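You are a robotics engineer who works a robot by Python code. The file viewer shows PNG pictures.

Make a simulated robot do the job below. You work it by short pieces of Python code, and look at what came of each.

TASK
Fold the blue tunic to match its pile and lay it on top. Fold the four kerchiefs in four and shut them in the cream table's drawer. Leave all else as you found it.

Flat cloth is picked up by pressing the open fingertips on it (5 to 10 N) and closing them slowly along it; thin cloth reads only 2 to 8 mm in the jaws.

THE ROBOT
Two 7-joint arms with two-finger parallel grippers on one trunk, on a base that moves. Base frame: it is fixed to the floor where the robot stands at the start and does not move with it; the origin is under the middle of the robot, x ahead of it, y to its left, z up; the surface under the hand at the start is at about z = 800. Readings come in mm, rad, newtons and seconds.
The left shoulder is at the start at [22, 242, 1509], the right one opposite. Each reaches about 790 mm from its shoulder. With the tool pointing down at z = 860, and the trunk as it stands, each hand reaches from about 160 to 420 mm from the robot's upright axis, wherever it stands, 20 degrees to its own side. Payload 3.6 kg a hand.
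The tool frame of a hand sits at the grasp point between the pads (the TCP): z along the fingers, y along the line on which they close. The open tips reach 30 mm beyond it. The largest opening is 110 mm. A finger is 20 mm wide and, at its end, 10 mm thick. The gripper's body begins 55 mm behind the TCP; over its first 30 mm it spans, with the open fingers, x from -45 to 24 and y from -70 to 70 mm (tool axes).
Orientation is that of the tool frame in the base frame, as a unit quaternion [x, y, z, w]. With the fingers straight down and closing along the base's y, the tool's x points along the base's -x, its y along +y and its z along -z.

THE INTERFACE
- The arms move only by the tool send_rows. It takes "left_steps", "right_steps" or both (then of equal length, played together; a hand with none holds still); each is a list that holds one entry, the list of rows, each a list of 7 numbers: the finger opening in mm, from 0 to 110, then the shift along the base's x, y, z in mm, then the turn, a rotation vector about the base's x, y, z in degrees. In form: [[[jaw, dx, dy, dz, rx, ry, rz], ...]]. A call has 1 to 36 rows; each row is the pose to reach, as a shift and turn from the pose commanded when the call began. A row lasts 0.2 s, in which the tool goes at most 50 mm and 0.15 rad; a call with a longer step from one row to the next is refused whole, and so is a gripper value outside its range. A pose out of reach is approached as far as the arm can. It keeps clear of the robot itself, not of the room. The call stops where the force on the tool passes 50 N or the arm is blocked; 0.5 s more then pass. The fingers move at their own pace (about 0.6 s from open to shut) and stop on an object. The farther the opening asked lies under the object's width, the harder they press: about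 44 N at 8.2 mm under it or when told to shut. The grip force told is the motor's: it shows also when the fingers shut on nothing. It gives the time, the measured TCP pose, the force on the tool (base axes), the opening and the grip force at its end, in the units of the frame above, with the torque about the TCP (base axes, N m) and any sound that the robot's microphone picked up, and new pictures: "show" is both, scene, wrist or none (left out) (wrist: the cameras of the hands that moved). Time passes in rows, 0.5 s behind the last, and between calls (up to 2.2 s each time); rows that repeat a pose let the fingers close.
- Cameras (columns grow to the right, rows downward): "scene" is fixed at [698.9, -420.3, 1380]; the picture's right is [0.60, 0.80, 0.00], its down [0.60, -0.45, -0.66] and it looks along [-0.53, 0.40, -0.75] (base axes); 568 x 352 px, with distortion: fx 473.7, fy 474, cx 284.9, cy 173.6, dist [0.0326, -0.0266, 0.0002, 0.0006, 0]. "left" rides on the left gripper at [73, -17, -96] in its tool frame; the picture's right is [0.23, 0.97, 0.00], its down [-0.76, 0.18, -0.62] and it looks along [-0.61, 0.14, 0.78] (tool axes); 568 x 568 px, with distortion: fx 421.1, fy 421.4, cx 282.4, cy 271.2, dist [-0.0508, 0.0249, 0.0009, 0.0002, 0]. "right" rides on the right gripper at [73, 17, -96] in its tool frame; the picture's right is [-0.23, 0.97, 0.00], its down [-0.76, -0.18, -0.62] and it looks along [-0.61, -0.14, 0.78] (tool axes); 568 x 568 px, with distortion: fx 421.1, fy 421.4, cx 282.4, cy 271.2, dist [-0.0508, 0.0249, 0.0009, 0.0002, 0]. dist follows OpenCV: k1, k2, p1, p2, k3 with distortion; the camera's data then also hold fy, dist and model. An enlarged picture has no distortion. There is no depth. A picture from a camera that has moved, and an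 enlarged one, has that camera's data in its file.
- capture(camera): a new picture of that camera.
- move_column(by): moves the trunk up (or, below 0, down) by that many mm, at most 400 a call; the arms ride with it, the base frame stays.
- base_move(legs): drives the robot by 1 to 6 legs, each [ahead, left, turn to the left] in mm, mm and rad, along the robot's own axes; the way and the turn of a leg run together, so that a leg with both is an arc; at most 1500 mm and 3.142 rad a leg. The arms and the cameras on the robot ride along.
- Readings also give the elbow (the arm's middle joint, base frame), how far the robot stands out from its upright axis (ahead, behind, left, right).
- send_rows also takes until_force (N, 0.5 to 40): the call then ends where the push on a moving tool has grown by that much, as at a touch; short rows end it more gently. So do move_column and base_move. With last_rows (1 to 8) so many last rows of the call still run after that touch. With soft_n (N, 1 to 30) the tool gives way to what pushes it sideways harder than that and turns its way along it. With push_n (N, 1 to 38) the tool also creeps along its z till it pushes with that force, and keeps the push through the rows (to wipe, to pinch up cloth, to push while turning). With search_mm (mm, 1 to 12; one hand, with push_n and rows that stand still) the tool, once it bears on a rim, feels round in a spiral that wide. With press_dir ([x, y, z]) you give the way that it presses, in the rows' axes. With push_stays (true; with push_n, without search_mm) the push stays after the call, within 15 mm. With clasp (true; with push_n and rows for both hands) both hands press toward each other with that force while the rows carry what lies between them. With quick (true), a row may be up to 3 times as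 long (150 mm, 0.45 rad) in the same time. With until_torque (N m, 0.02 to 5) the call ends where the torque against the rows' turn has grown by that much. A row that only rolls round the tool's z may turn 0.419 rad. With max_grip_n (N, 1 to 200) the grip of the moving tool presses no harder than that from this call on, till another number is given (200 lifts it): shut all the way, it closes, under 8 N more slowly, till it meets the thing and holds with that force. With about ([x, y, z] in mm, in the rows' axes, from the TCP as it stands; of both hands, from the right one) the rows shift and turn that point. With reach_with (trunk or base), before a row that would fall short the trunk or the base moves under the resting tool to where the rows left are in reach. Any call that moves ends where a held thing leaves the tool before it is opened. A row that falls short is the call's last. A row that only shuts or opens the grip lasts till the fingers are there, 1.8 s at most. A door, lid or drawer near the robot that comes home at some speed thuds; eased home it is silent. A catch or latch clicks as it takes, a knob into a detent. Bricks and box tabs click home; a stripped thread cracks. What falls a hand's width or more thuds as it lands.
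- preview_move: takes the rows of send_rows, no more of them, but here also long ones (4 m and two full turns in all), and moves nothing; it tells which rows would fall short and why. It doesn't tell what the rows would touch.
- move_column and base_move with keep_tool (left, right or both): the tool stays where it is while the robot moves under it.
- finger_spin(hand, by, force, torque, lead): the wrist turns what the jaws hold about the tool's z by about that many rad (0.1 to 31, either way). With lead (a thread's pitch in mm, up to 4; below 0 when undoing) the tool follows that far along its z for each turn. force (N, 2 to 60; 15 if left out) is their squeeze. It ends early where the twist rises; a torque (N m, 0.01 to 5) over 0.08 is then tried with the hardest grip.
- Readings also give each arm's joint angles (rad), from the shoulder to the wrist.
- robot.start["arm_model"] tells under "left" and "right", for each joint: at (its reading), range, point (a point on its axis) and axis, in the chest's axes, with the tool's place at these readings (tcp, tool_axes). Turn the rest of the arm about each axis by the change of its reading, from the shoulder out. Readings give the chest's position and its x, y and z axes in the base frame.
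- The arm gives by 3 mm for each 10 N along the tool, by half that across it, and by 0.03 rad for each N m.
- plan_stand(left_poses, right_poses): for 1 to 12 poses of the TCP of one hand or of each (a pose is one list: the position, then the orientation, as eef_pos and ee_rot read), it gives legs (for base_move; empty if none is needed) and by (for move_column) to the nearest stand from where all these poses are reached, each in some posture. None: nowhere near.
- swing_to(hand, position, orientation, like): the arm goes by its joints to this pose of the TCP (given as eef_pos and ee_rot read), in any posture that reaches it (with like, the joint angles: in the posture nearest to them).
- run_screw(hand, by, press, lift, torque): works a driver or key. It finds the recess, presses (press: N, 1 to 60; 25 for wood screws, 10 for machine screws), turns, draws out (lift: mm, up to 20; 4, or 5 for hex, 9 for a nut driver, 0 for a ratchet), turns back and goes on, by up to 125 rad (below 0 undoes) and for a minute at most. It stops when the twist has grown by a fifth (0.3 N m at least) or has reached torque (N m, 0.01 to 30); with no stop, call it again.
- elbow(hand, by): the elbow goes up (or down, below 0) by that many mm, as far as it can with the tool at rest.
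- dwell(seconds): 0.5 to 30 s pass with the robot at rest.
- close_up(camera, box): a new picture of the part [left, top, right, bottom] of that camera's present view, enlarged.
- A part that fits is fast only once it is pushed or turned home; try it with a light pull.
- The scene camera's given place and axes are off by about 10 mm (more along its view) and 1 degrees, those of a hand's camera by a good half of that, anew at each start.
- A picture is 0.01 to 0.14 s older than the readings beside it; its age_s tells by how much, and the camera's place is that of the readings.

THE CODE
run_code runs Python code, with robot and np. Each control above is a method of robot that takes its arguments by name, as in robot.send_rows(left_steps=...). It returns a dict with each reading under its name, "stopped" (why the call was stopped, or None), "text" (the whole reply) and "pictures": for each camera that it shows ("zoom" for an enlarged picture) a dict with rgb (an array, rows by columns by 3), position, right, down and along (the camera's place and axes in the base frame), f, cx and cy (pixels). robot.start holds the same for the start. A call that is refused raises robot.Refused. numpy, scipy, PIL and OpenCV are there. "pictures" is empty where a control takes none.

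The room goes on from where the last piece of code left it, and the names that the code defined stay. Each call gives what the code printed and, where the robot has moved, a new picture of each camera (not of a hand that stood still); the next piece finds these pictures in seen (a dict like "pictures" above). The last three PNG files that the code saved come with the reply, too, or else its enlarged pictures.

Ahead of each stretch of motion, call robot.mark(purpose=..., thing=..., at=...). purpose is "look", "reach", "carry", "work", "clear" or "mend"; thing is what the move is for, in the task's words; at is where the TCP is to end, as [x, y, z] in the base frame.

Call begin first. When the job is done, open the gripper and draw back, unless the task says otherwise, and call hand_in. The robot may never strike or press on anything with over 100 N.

Request:
begin()

```text
The code runs in /workdir/runs/start0.
time_s: 0.0
left_eef_pos: [348.7, 0.9, 1017.9]
left_ee_rot: [0.003, 1.0, 0.002, 0.003]
left_wrist_force: [0.0, 0.0, 0.0]
left_wrist_torque: [0.0, 0.0, 0.0]
left_opening: 109.9
left_grasp_force: 0.0
left_joint angles: [0.497, 0.065, -1.077, 1.351, 1.054, -1.881, 1.6]
left_elbow: [182.1, 236.3, 1240.0]
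right_eef_pos: [371.4, -300.1, 1021.2]
right_ee_rot: [-0.002, 1.0, -0.002, 0.002]
right_wrist_force: [0.0, 0.0, 0.0]
right_wrist_torque: [0.0, 0.0, 0.0]
right_opening: 109.9
right_grasp_force: 0.0
right_joint angles: [0.141, -0.094, 0.286, 1.59, 2.3, 2.084, 2.142]
right_elbow: [92.1, -220.0, 1204.8]
trunk travel left (down, up): [-622.0, 141.0]
robot x, y, heading: [1.1, 2.2, -0.001]
stands out: [430.0, 270.0, 310.0, 370.0]
chest position: [2.2, -0.1, 1509.2]
chest axes: [[1.0, 0.0, -0.0051], [0.0, 1.0, 0.0001], [0.0051, -0.0001, 1.0]]
at 0 s; pictures: scene, right, left
```

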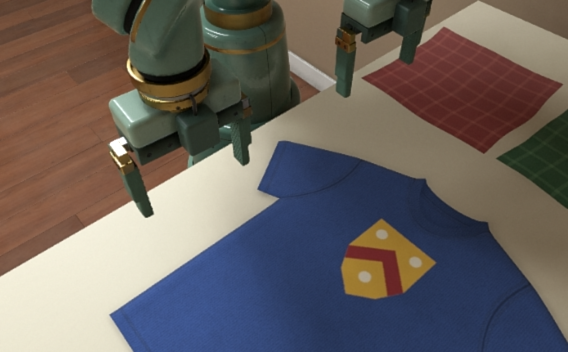

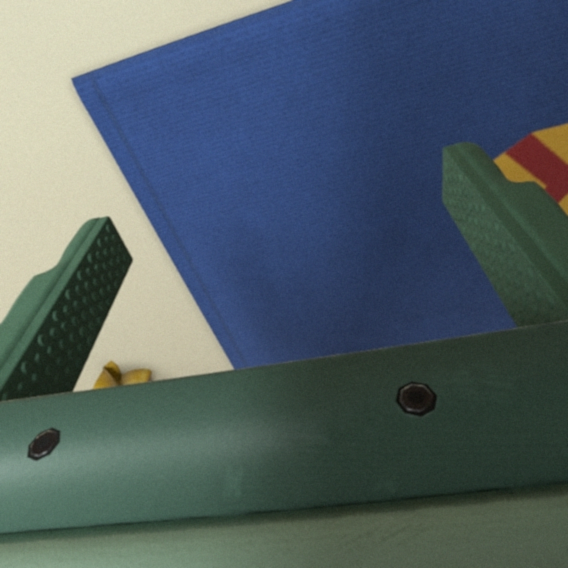

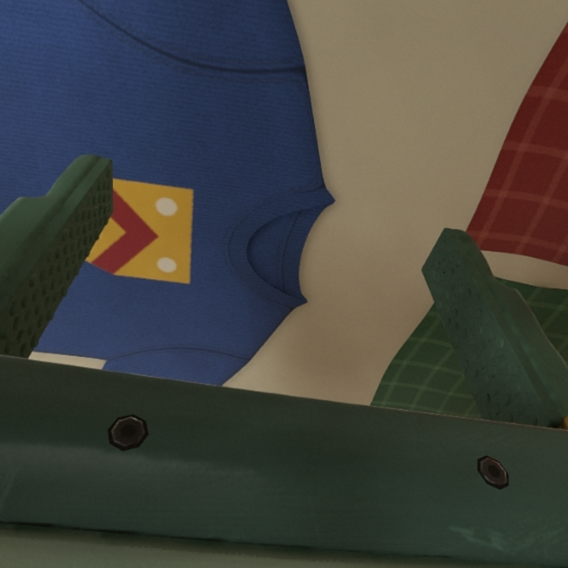

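```python
import json
for k,v in robot.start.items():
    if k=='pictures':
        for c,p in v.items():
            print(c,{a:(b if a!='rgb' else b.shape) for a,b in p.items()})
    else: print(k,':',v)
print([m for m in dir(robot) if not m.startswith('_')])
from PIL import Image
p=robot.start['pictures']['scene']['rgb']
Image.fromarray(p).resize((1704,1056),Image.LANCZOS).save('s.png')
```

```text
stopped : None
text : time_s: 0.0
left_eef_pos: [348.7, 0.9, 1017.9]
left_ee_rot: [0.003, 1.0, 0.002, 0.003]
left_wrist_force: [0.0, 0.0, 0.0]
left_wrist_torque: [0.0, 0.0, 0.0]
left_opening: 109.9
left_grasp_force: 0.0
left_joint angles: [0.497, 0.065, -1.077, 1.351, 1.054, -1.881, 1.6]
left_elbow: [182.1, 236.3, 1240.0]
right_eef_pos: [371.4, -300.1, 1021.2]
right_ee_rot: [-0.002, 1.0, -0.002, 0.002]
right_wrist_force: [0.0, 0.0, 0.0]
right_wrist_torque: [0.0, 0.0, 0.0]
right_opening: 109.9
right_grasp_force: 0.0
right_joint angles: [0.141, -0.094, 0.286, 1.59, 2.3, 2.084, 2.142]
right_elbow: [92.1, -220.0, 1204.8]
trunk travel left (down, up): [-622.0, 141.0]
robot x, y, heading: [1.1, 2.2, -0.001]
stands out: [430.0, 270.0, 310.0, 370.0]
chest position: [2.2, -0.1, 1509.2]
chest axes: [[1.0, 0.0, -0.0051], [0.0, 1.0, 0.0001], [0.0051, -0.0001, 1.0]]
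time_s : 0.0
left_eef_pos : [348.7, 0.9, 1017.9]
left_ee_rot : [0.003, 1.0, 0.002, 0.003]
left_wrist_force : [0.0, 0.0, 0.0]
left_wrist_torque : [0.0, 0.0, 0.0]
left_opening : 109.9
left_grasp_force : 0.0
left_joint angles : [0.497, 0.065, -1.077, 1.351, 1.054, -1.881, 1.6]
left_elbow : [182.1, 236.3, 1240.0]
right_eef_pos : [371.4, -300.1, 1021.2]
right_ee_rot : [-0.002, 1.0, -0.002, 0.002]
right_wrist_force : [0.0, 0.0, 0.0]
right_wrist_torque : [0.0, 0.0, 0.0]
right_opening : 109.9
right_grasp_force : 0.0
right_joint angles : [0.141, -0.094, 0.286, 1.59, 2.3, 2.084, 2.142]
right_elbow : [92.1, -220.0, 1204.8]
trunk travel left (down, up) : [-622.0, 141.0]
robot x, y, heading : [1.1, 2.2, -0.001]
stands out : [430.0, 270.0, 310.0, 370.0]
chest position : [2.2, -0.1, 1509.2]
chest axes : [[1.0, 0.0, -0.0051], [0.0, 1.0, 0.0001], [0.0051, -0.0001, 1.0]]
scene {'position': array([ 698.9, -420.3, 1380. ]), 'right': array([0.6034, 0.7975, 0.    ]), 'down': array([ 0.5972, -0.4518, -0.6628]), 'along': array([-0.5285,  0.3999, -0.7488]), 'f': 473.7, 'cx': 284.9, 'cy': 173.6, 'fy': 474.0, 'dist': array([ 0.0326, -0.0266,  0.0002,  0.0006,  0.    ]), 'model': 'radial', 'age_s': 0.059, 'rgb': (352, 568, 3)}
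right {'position': array([ 299. , -283. , 1115.7]), 'right': array([ 0.2228,  0.9748, -0.0046]), 'down': array([ 0.7595, -0.1706,  0.6277]), 'along': array([ 0.6111, -0.1433, -0.7785]), 'f': 421.1, 'cx': 282.4, 'cy': 271.2, 'fy': 421.4, 'dist': array([-0.0508,  0.0249,  0.0009,  0.0002,  0.    ]), 'model': 'radial', 'age_s': 0.045, 'rgb': (568, 568, 3)}
left {'position': array([ 276.7,  -14.9, 1113.2]), 'right': array([-0.2231,  0.9748,  0.0012]), 'down': array([0.7581, 0.1728, 0.6288]), 'along': array([ 0.6128,  0.1411, -0.7776]), 'f': 421.1, 'cx': 282.4, 'cy': 271.2, 'fy': 421.4, 'dist': array([-0.0508,  0.0249,  0.0009,  0.0002,  0.    ]), 'model': 'radial', 'age_s': 0.045, 'rgb': (568, 568, 3)}
arm_model : {'left': {'at': [0.49812, 0.06388, -1.07739, 1.35176, 1.05366, -1.88112, 1.60047], 'range': [[-1.15192, 2.96706], [-0.40143, 2.56563], [-2.56563, 2.56563], [0.03491, 2.51327], [-2.86234, 2.86234], [-2.86234, 2.86234], [-3.00197, 3.00197]], 'point': [[19.5, 173.8, 0.2], [19.5, 241.8, 0.2], [64.2, 247.8, -81.8], [181.3, 236.1, -268.1], [241.5, 165.7, -295.8], [346.4, 0.4, -299.3], [347.1, 0.6, -354.2]], 'axis': [[0.0, -1.0, 0.0001], [0.8784, 0.0, 0.478], [-0.477, -0.0638, 0.8766], [-0.7591, -0.4727, -0.4475], [-0.536, 0.844, 0.0177], [-0.8711, 0.0291, 0.4902], [-0.0116, -0.0031, 0.9999]], 'slides': [False, False, False, False, False, False, False], 'tcp': [348.6, 1.0, -489.2], 'tool_axes': [[-0.9999, 0.0057, -0.0115], [0.0057, 1.0, 0.0032], [0.0116, 0.0031, -0.9999]]}, 'right': {'at': [0.14172, -0.0946, 0.28554, 1.59052, 2.29982, 2.08445, 2.14152], 'range': [[-1.15192, 2.96706], [-0.40143, 2.56563], [-2.56563, 2.56563], [0.03491, 2.51327], [-2.86234, 2.86234], [-2.86234, 2.86234], [-3.00197, 3.00197]], 'point': [[19.5, -173.6, 0.3], [19.5, -241.6, 0.3], [32.7, -232.8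, -92.0], [91.3, -220.3, -304.0], [183.6, -243.7, -320.8], [369.7, -299.0, -295.6], [370.3, -299.3, -350.6]], 'axis': [[0.0, -1.0, 0.0001], [-0.9899, 0.0, -0.1415], [0.1408, 0.0944, -0.9855], [-0.266, -0.9552, -0.1296], [0.9507, -0.2822, 0.1288], [0.732, 0.4673, -0.4958], [0.0094, -0.0054, -0.9999]], 'slides': [False, False, False, False, False, False, False], 'tcp': [371.5, -300.0, -485.6], 'tool_axes': [[-1.0, -0.003, -0.0094], [-0.003, 1.0, -0.0054], [0.0094, -0.0054, -0.9999]]}}
['Refused', 'start']
at 0 s; pictures: s.png
```

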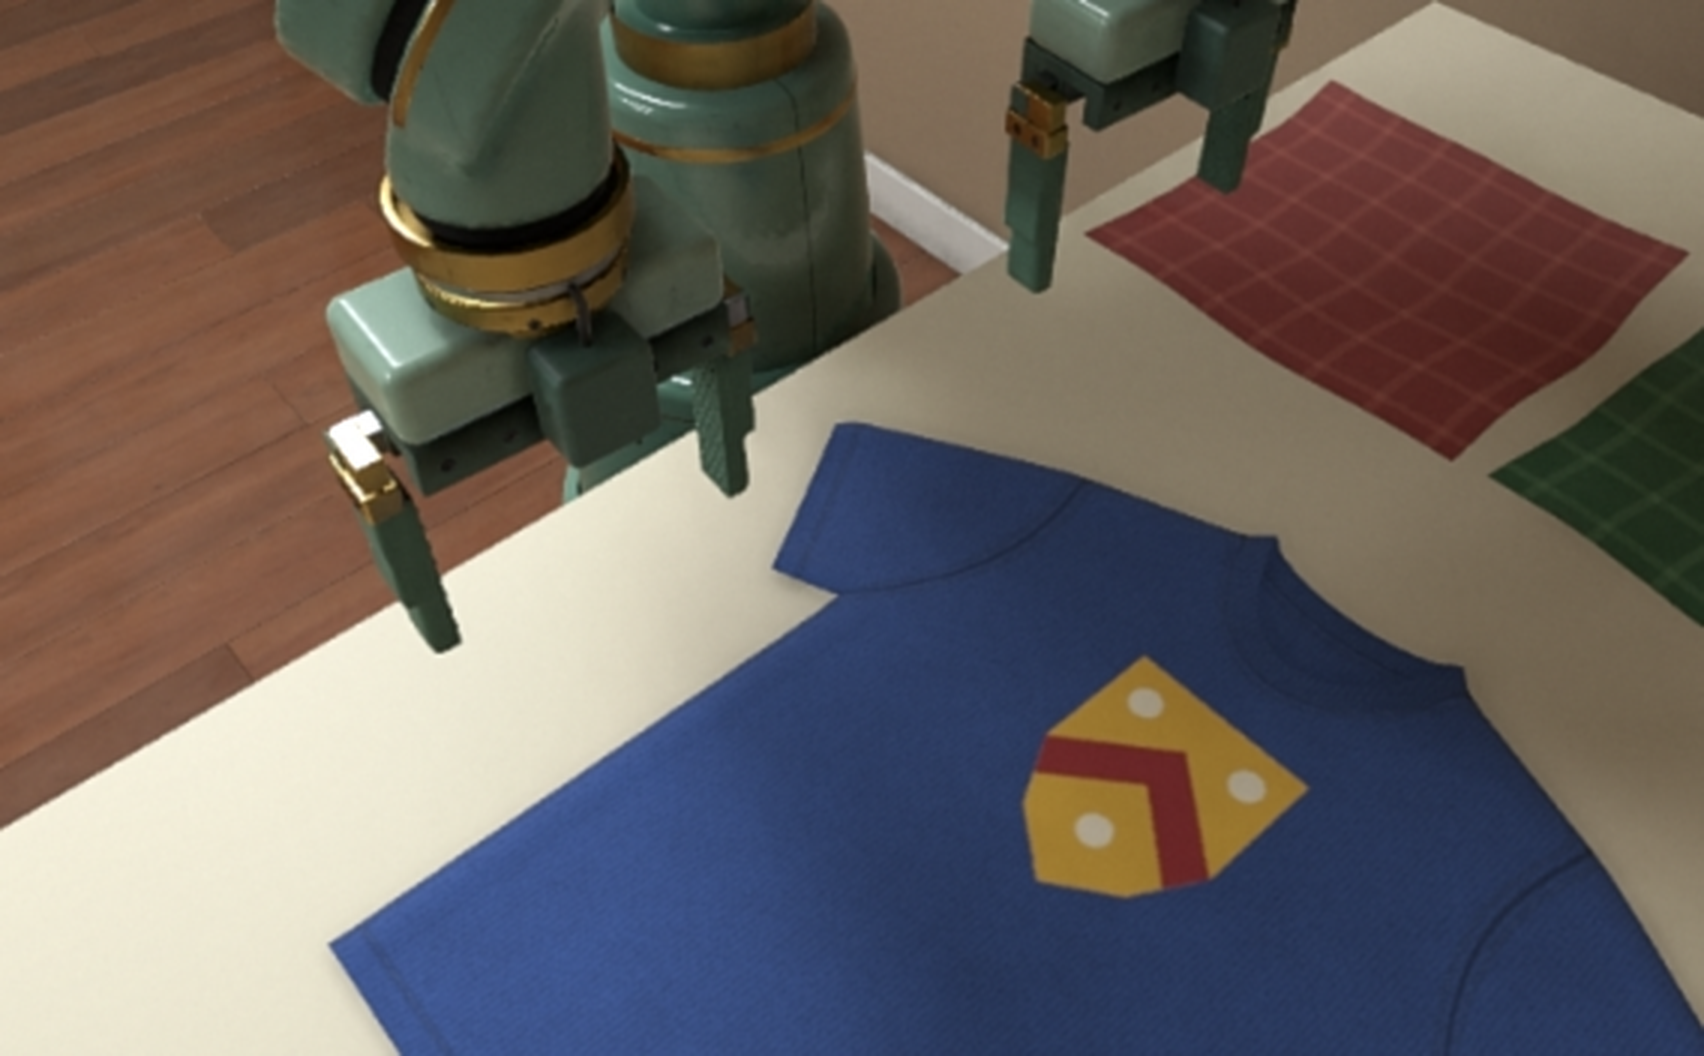

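```python
import cv2
from scipy.spatial.transform import Rotation as Rot
from PIL import Image, ImageDraw
def camK(p):
    return np.array([[p['f'],0,p['cx']],[0,p.get('fy',p['f']),p['cy']],[0,0,1.]])
def camR(p): return np.array([p['right'],p['down'],p['along']],float)
def camD(p): 
    d=p.get('dist',None)
    return np.zeros(5) if d is None else np.array(d,float)
def ray(p,uv):
    uv=np.array(uv,float).reshape(-1,1,2)
    n=cv2.undistortPoints(uv,camK(p),camD(p)).reshape(-1,2)
    d=np.c_[n,np.ones(len(n))]@camR(p)
    return d/np.linalg.norm(d,axis=1)[:,None]
def onz(p,uv,z=800):
    d=ray(p,uv); o=np.array(p['position'],float)
    t=(z-o[2])/d[:,2]
    return (o+d*t[:,None]).round(1)
def proj(p,P):
    P=np.array(P,float).reshape(-1,3)
    c=(P-np.array(p['position']))@camR(p).T
    z=c[:,2]
    x=c[:,0]/z;y=c[:,1]/z
    k1,k2,p1,p2,k3=camD(p)
    r2=x*x+y*y
    f=1+k1*r2+k2*r2**2+k3*r2**3
    xd=x*f+2*p1*x*y+p2*(r2+2*x*x); yd=y*f+p1*(r2+2*y*y)+2*p2*x*y
    u=p['f']*xd+p['cx'];v=p.get('fy',p['f'])*yd+p['cy']
    bad=(z<=1)|(r2>1.3)
    u[bad]=-1e4;v[bad]=-1e4
    return np.c_[u,v]
def ortho(p,x0,x1,y0,y1,z=800,s=1.0,grid=100,gain=1.0):
    # up = +x, left = +y
    H=int((x1-x0)*s);W=int((y1-y0)*s)
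    X,Y=np.meshgrid(x1-(np.arange(H)+.5)/s,y1-(np.arange(W)+.5)/s,indexing='ij')
    uv=proj(p,np.c_[X.ravel(),Y.ravel(),np.full(X.size,z)]).astype(np.float32)
    im=cv2.remap(p['rgb'],uv[:,0].reshape(H,W),uv[:,1].reshape(H,W),cv2.INTER_CUBIC)
    im=np.clip(im.astype(float)*gain,0,255).astype(np.uint8)
    if grid: im=addgrid(im,x0,x1,y0,y1,s,grid)
    return im
def addgrid(im,x0,x1,y0,y1,s,grid):
    im=im.copy();H,W=im.shape[:2];ov=im.copy()
    for x in np.arange(np.ceil(x0/grid)*grid,x1+1,grid):
        r=int((x1-x)*s);cv2.line(ov,(0,r),(W,r),(255,255,255),1)
    for y in np.arange(np.ceil(y0/grid)*grid,y1+1,grid):
        c=int((y1-y)*s);cv2.line(ov,(c,0),(c,H),(255,255,255),1)
    im=cv2.addWeighted(im,.7,ov,.3,0)
    for x in np.arange(np.ceil(x0/grid)*grid,x1+1,grid):
        r=int((x1-x)*s);cv2.putText(im,'%d'%x,(2,r-2),0,.42,(0,255,255),1,cv2.LINE_AA)
    for y in np.arange(np.ceil(y0/grid)*grid,y1+1,grid):
        c=int((y1-y)*s);cv2.putText(im,'%d'%y,(c+2,12),0,.42,(255,255,0),1,cv2.LINE_AA)
    return im
def save(im,n): Image.fromarray(im).save(n)
P0=robot.start['pictures']
for c in ['scene','left','right']:
    save(ortho(P0[c],-100,1100,-900,800,s=0.8,gain=1.2),'o_%s.png'%c)
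```

```text
at 0 s; pictures: o_scene.png, o_left.png, o_right.png
```

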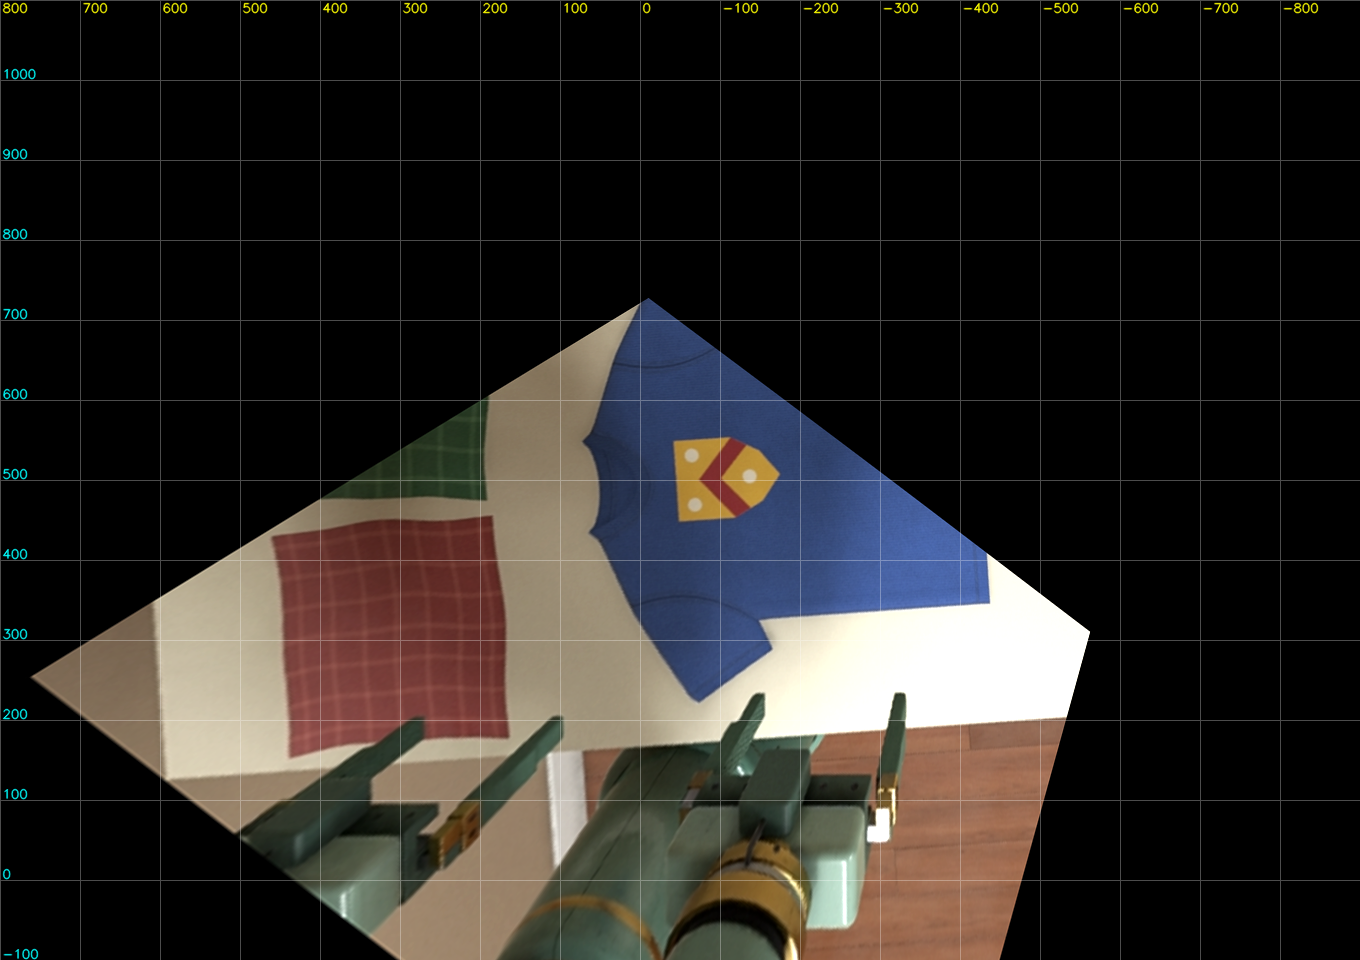

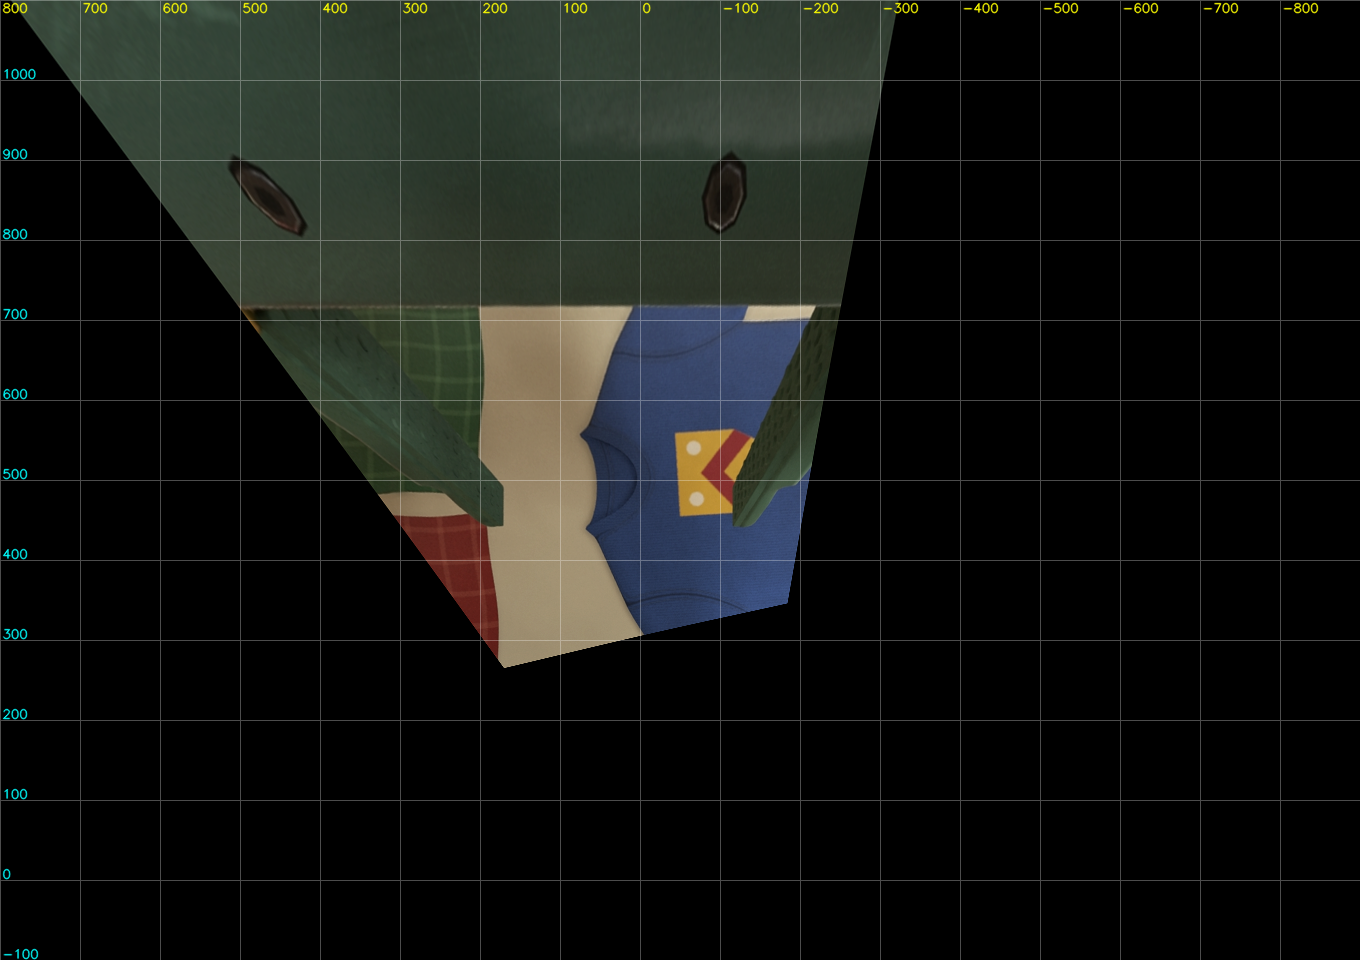

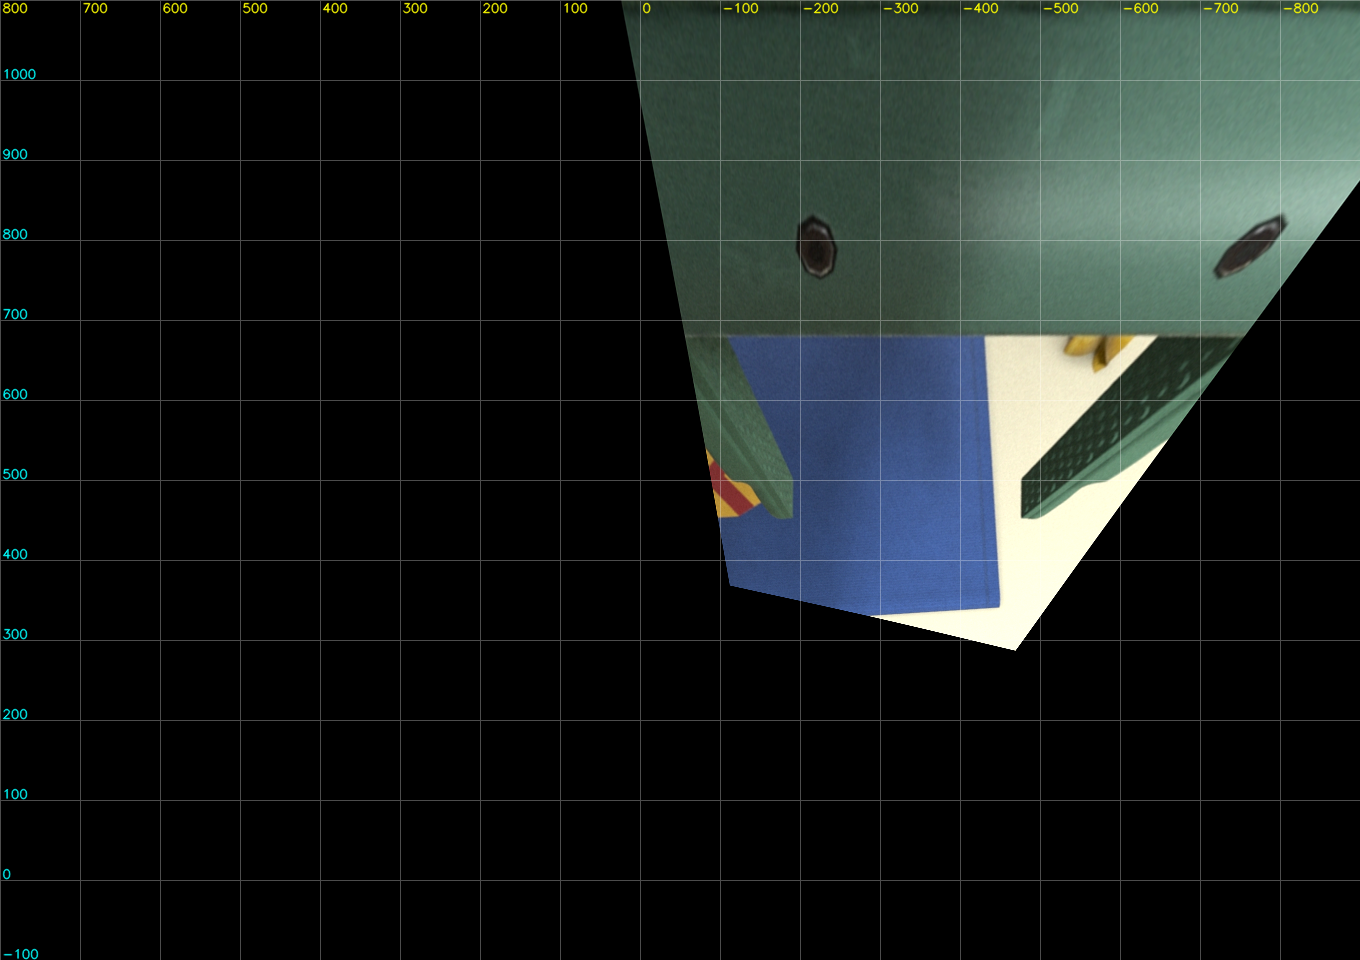

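```python
from scipy.spatial.transform import Slerp
RD=Rot.from_quat([0,1,0,0])
def ori(yaw=0,tilt=0,roll=0):
    # yaw about base z; tilt: fingers lean toward the yawed +x; roll: fingers lean toward yawed +y
    return Rot.from_euler('z',yaw,degrees=True)*Rot.from_euler('x',roll,degrees=True)*Rot.from_euler('y',-tilt,degrees=True)*RD
S=dict(robot.start)
JAW={'left':110.,'right':110.}
LOG=[]
def upd(r):
    for k,v in r.items():
        if k not in('pictures',): S[k]=v
    LOG.append(r)
    return r
def pos(h): return np.array(S[h+'_eef_pos'],float)
def rot(h): return Rot.from_quat(S[h+'_ee_rot'])
def brief(r=None):
    r=r or S
    print('t',r.get('time_s'),'stopped:',r.get('stopped'))
    for h in('left','right'):
        R=rot(h)*RD.inv()
        print(' ',h,S[h+'_eef_pos'],'zxy',R.as_euler('ZXY',degrees=True).round(1),'open',S[h+'_opening'],'F',S[h+'_wrist_force'],'q',S[h+'_joint angles'])
    print('  base',S['robot x, y, heading'],'chest',S['chest position'],'col',S['trunk travel left (down, up)'])
    known=('time_s','left_','right_','trunk travel','robot x','stands out','chest')
    for l in r.get('text','').split('\n'):
        if l and not l.startswith(known): print('  |',l)
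def dense(h,wps,n=600):
    # wps: list of (pos,rot,jaw); None keeps the previous one
    P=[pos(h)];R=[rot(h)];J=[JAW[h]]
    for p,r,j in wps:
        P.append(P[-1] if p is None else np.array(p,float));R.append(R[-1] if r is None else r);J.append(J[-1] if j is None else j)
    return np.array(P),Rot.concatenate(R),np.array(J,float)
def plan(L=None,R=None,v=42,w=0.125,ease=True,smooth=0.0):
    # waypoints of both hands are synchronised index by index
    D={h:dense(h,x) for h,x in(('left',L),('right',R)) if x}
    m=len(next(iter(D.values()))[0])
    seg=np.zeros(m-1)
    for h,(P,Q,J) in D.items():
        assert len(P)==m
        a=np.linalg.norm(np.diff(P,axis=0),axis=1)/v
        b=(Q[1:]*Q[:-1].inv()).magnitude()/w
        seg=np.maximum(seg,np.maximum(a,b))
    seg=np.maximum(seg,1e-3)
    T=np.r_[0,np.cumsum(seg)];tot=T[-1]
    if ease and tot>2:
        n=int(np.ceil(tot+1.0)); st=np.ones(n);st[0]=st[-1]=.5
    else:
        n=max(1,int(np.ceil(tot))); st=np.ones(n)
    ts=np.minimum(np.cumsum(st)/st.sum()*tot,tot)
    out={}
    for h,(P,Q,J) in D.items():
        ip=lambda t:np.c_[[np.interp(t,T,P[:,i]) for i in range(3)]].T
        p=ip(ts)
        if smooth>0:
            wd=np.minimum(smooth,np.minimum(ts,tot-ts))
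            p=np.mean([ip(ts+k*wd) for k in np.linspace(-1,1,9)],axis=0)
        q=Slerp(T,Q)(ts);j=np.interp(ts,T,J)
        out[h]=(p,q,j)
    return out
def torows(h,p,q,j):
    p0=pos(h);r0=rot(h)
    rv=(q*r0.inv()).as_rotvec(degrees=True)
    return [[float(np.clip(j[i],0,110))]+[float(x) for x in p[i]-p0]+[float(x) for x in rv[i]] for i in range(len(p))]
def preview(L=None,R=None,**k):
    pl=plan(L,R,**k)
    n=len(next(iter(pl.values()))[0])
    idx=np.unique(np.linspace(0,n-1,min(n,36)).round().astype(int))
    a={h+'_steps':[torows(h,p[idx],q[idx],j[idx])] for h,(p,q,j) in pl.items()}
    r=robot.preview_move(**a);print(n,'rows:',r['text']);return r
def go(L=None,R=None,v=42,w=0.125,ease=True,smooth=0.0,show='none',quiet=False,**k):
    pl=plan(L,R,v,w,ease,smooth)
    n=len(next(iter(pl.values()))[0])
    nch=int(np.ceil(n/36));ch=int(np.ceil(n/nch))
    for i in range(0,n,ch):
        a={h+'_steps':[torows(h,p[i:i+ch],q[i:i+ch],j[i:i+ch])] for h,(p,q,j) in pl.items()}
        if show!='none' and i+ch>=n: a['show']=show
        r=upd(robot.send_rows(**a,**k))
        for h,(p,q,j) in pl.items(): JAW[h]=float(j[min(i+ch,n)-1])
        if r['stopped']: break
    if not quiet or r['stopped']: brief(r)
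    return r
print(onz(P0['scene'],[[320,91],[290,71]],0))
print(onz(P0['scene'],[[0,276],[335,84],[479,1],[567,39]],800))
preview(L=[([380,200,1280],ori(10,5),110)],R=[([380,-380,1280],ori(-55,18),110)])
```

```text
[[-581.7  750.8    0. ]
 [-785.   733.1    0. ]]
[[ 203.6 -532.8  800. ]
 [ 161.8  109.2  800. ]
 [ 130.5  590.3  800. ]
 [ 347.4  608.2  800. ]]
10 rows: right hand would fall short: row 9, 10 (row 9: joint 6, 7 at its end (1 is at the shoulder); short by 31.0 mm and 0.122 rad; another posture of the arm reaches the last pose; with reach_with the robot looks for a place from which the rows are in reach)
at 0 s; pictures: scene
```

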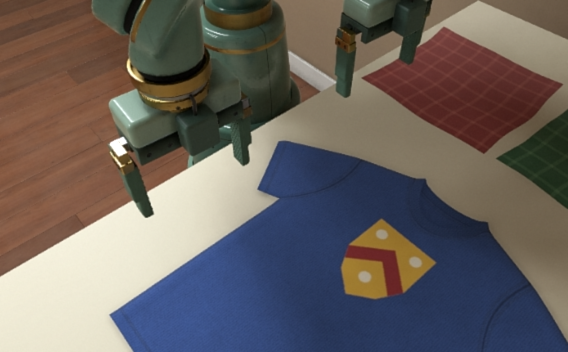

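```python
AM=robot.start['arm_model']
def fk_chest(h,q):
    m=AM[h];Rm=np.eye(3);t=np.zeros(3);pts=[];axs=[]
    for i in range(7):
        a=np.array(m['axis'][i]);a/=np.linalg.norm(a);p=np.array(m['point'][i])
        pts.append(Rm@p+t);axs.append(Rm@a)
        Ri=Rot.from_rotvec(a*(q[i]-m['at'][i])).as_matrix()
        t=Rm@(p-Ri@p)+t;Rm=Rm@Ri
    return Rm@np.array(m['tcp'])+t,Rm@np.array(m['tool_axes']).T,np.array(pts),np.array(axs)
def chest():
    return np.array(S['chest position']),np.array(S['chest axes']).T
def fk(h,q,ch=None):
    c,A=ch or chest();p,R,pts,axs=fk_chest(h,q)
    return A@p+c,A@R,pts@A.T+c,axs@A.T
def ik(h,p,R,q0=None,ch=None,it=60):
    q=np.array(S[h+'_joint angles'] if q0 is None else q0,float);rg=np.array(AM[h]['range'])
    for _ in range(it):
        pp,RR,pts,axs=fk(h,q,ch)
        e=np.r_[(np.array(p)-pp)/300,(R*Rot.from_matrix(RR).inv()).as_rotvec()]
        if np.linalg.norm(e)<1e-3:break
        J=np.r_[np.cross(axs,pp-pts).T/300,axs.T]
        mid=rg.mean(1);hw=(rg[:,1]-rg[:,0])/2
        W=np.diag(np.clip(1-((q-mid)/hw)**4,0.03,1))
        dq=W@J.T@np.linalg.solve(J@W@J.T+1e-3*np.eye(6),e)
        dq*=min(1,.25/np.abs(dq).max())
        q=np.clip(q+dq,rg[:,0]+.03,rg[:,1]-.03)
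    return q,np.linalg.norm(e[:3])*300,np.linalg.norm(e[3:])
for h in('left','right'): print(fk(h,S[h+'_joint angles'])[0],pos(h))
preview(L=[([400,160,1200],ori(10,15),110)],R=[([400,-400,1200],ori(-45,25),110)])
preview(L=[([400,160,1250],ori(10,15),110)],R=[([420,-420,1250],ori(-40,25),110)])
preview(L=[([400,160,1250],ori(10,15),110)],R=[([350,-480,1230],ori(-55,30),110)])
```

```text
[ 347.92086674    1.7585232  1017.47585563] [3.4870e+02 9.0000e-01 1.0179e+03]
[ 370.78386027 -300.48363813 1021.29049006] [ 371.4 -300.1 1021.2]
9 rows: every row is in reach
8 rows: every row is in reach
10 rows: every row is in reach
at 0 s; pictures: scene
```

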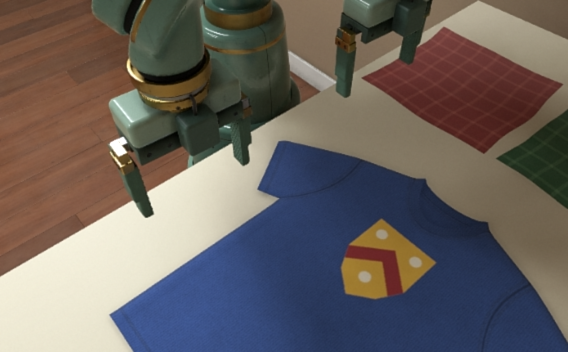

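```python
robot.mark(purpose='look',thing='the pile, the kerchiefs and the drawer',at=[350,-480,1230])
r=go(L=[([380,120,1250],ori(5,15),110)],R=[([350,-480,1230],ori(-55,30),110)],show='both')
PA=r['pictures']
def view(p,n,sc=2,gain=1.0):
    im=p['rgb']
    if p['down'][2]>0: im=im[::-1,::-1]
    im=np.clip(im*gain,0,255).astype(np.uint8)
    Image.fromarray(im).resize((im.shape[1]*sc,im.shape[0]*sc),Image.LANCZOS).save(n)
view(PA['left'],'l.png');view(PA['right'],'r.png')
```

```text
t 2.5 stopped: None
  left [379.4, 120.5, 1250.2] zxy [  5.2  -0.3 -15.1] open 109.9 F [0.3, 0.3, 0.4] q [0.881, 0.532, -1.065, 2.136, 1.77, -2.442, 2.295]
  right [350.1, -480.3, 1230.0] zxy [-55.2  -0.2 -29.9] open 109.9 F [-0.2, -0.9, -0.6] q [0.234, 0.033, 0.571, 2.15, 1.974, 2.349, 2.485]
  base [1.1, 2.2, -0.001] chest [2.3, 0.1, 1509.1] col [-622.0, 141.0]
  | left joints allow a turn about the tool's z of: [5.411, -0.698]
  | right joints allow a turn about the tool's z of: [0.524, -6.283]
at 2 s; pictures: scene, right, left, l.png, r.png
```

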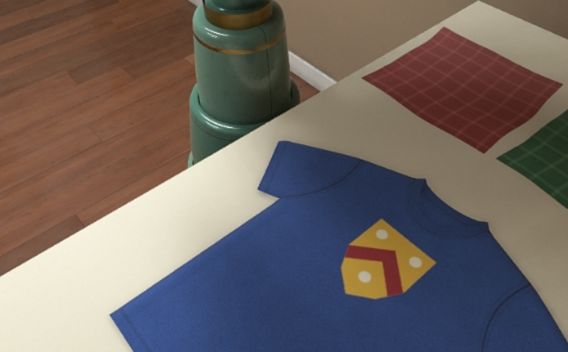

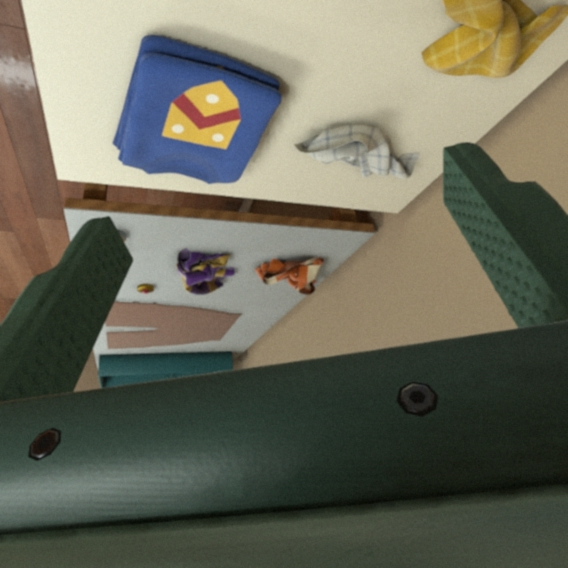

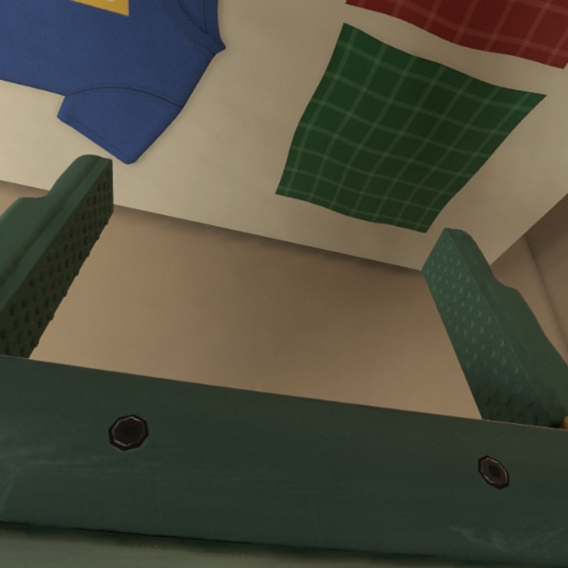

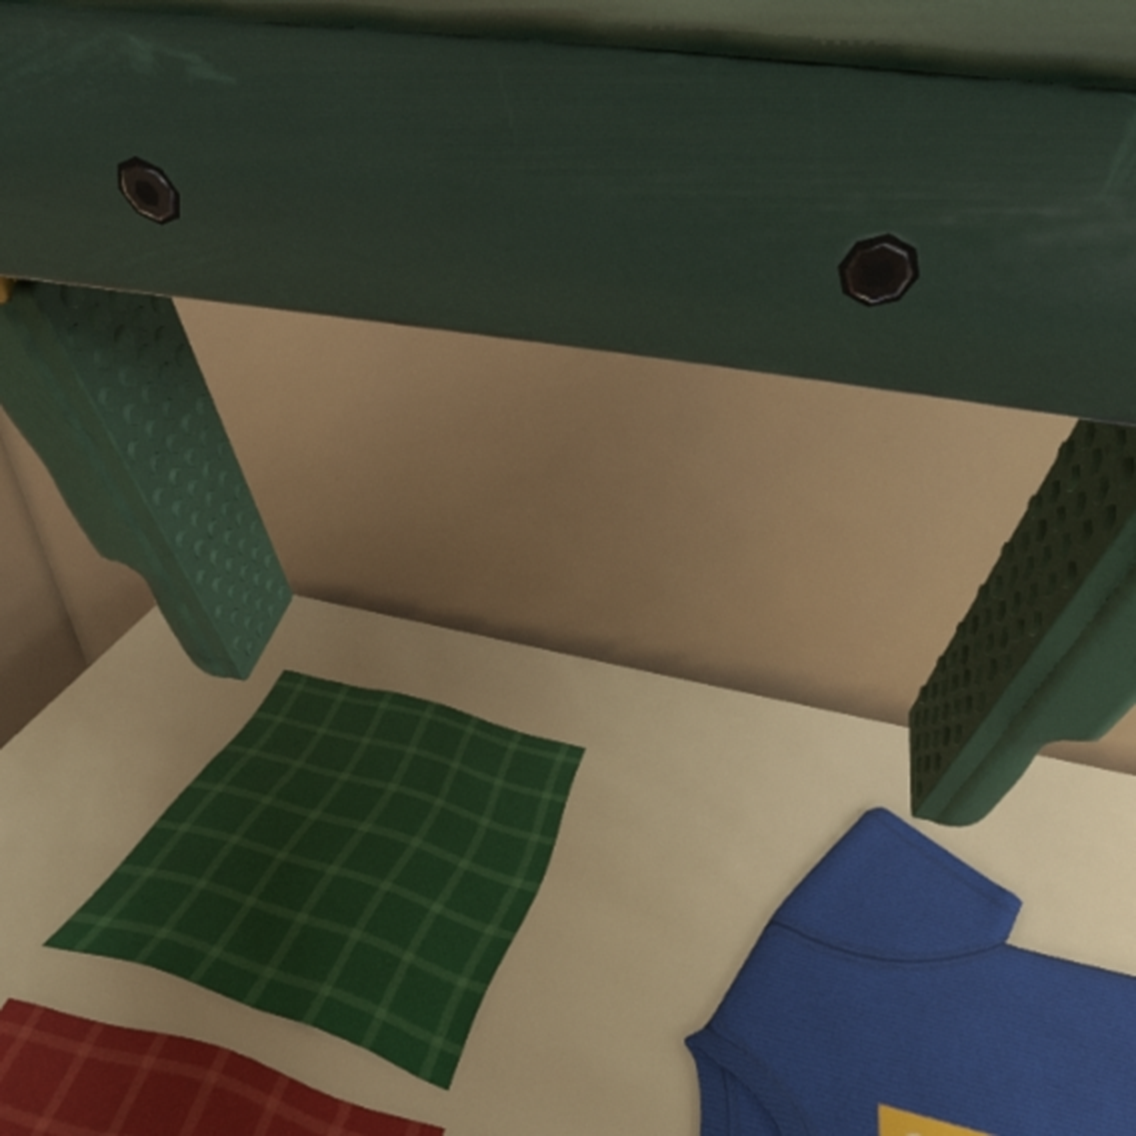

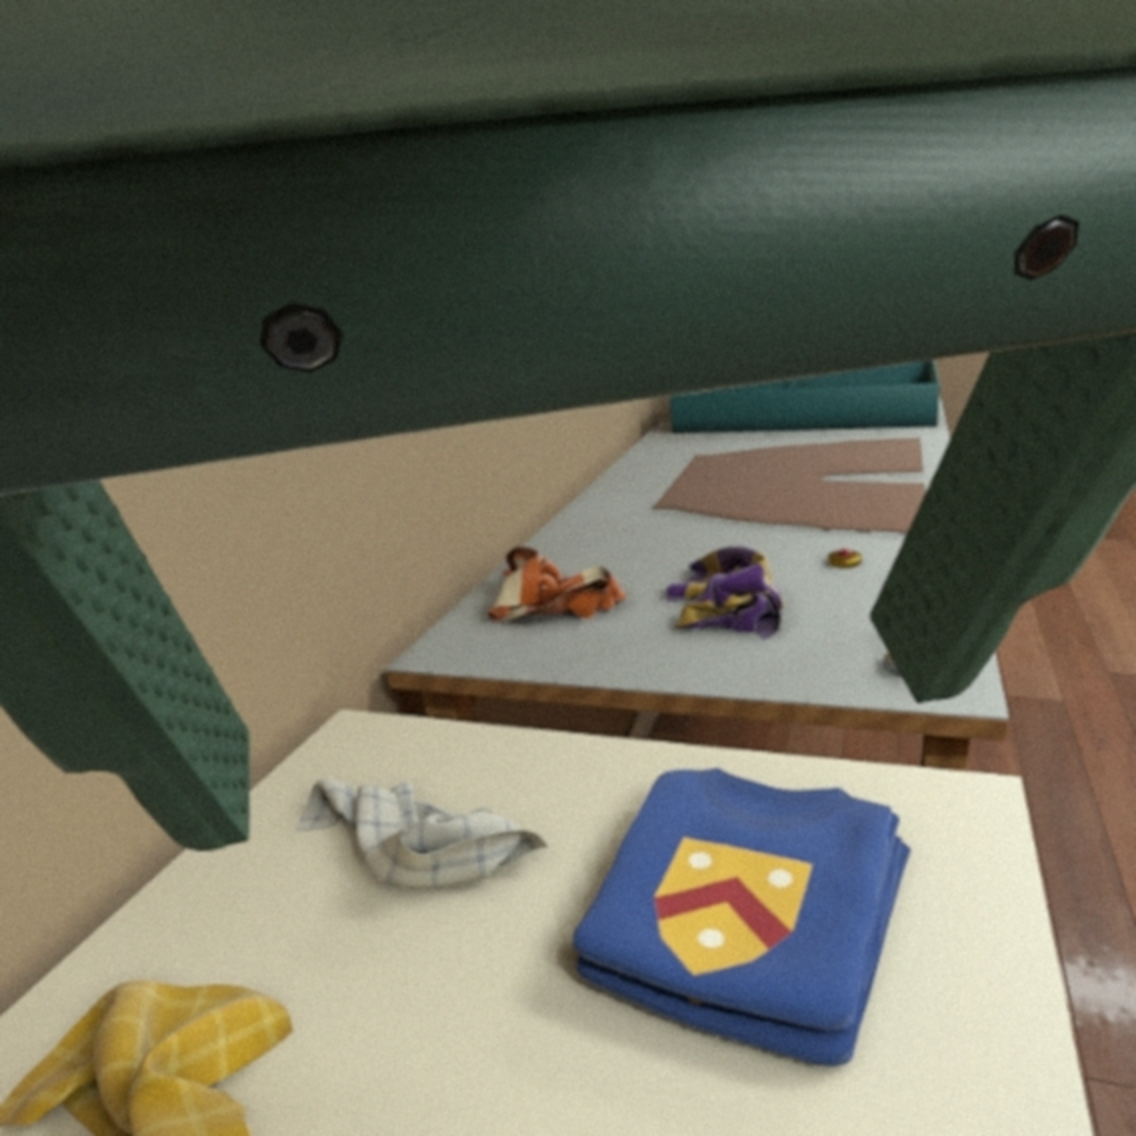

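```python
z=robot.close_up(camera='right',box=[95,15,305,225]);ZP=z['pictures']['zoom'];print({a:(b if a!='rgb' else b.shape) for a,b in ZP.items()})
view(ZP,'zp.png',2)
save(ortho(PA['right'],100,1000,-1500,-400,s=1.2,gain=1.0),'o_r.png')
save(ortho(PA['left'],300,1000,-300,700,s=1.3,gain=1.3),'o_l.png')
```

```text
{'position': array([ 301.4, -379.9, 1275.8]), 'right': array([0.9114, 0.3962, 0.1111]), 'down': array([ 0.0554, -0.3857,  0.921 ]), 'along': array([ 0.4077, -0.8332, -0.3735]), 'f': 1107.7, 'cx': 505.9, 'cy': 689.6, 'age_s': 0.014, 'rgb': (568, 568, 3)}
at 2 s; pictures: zp.png, o_r.png, o_l.png
```

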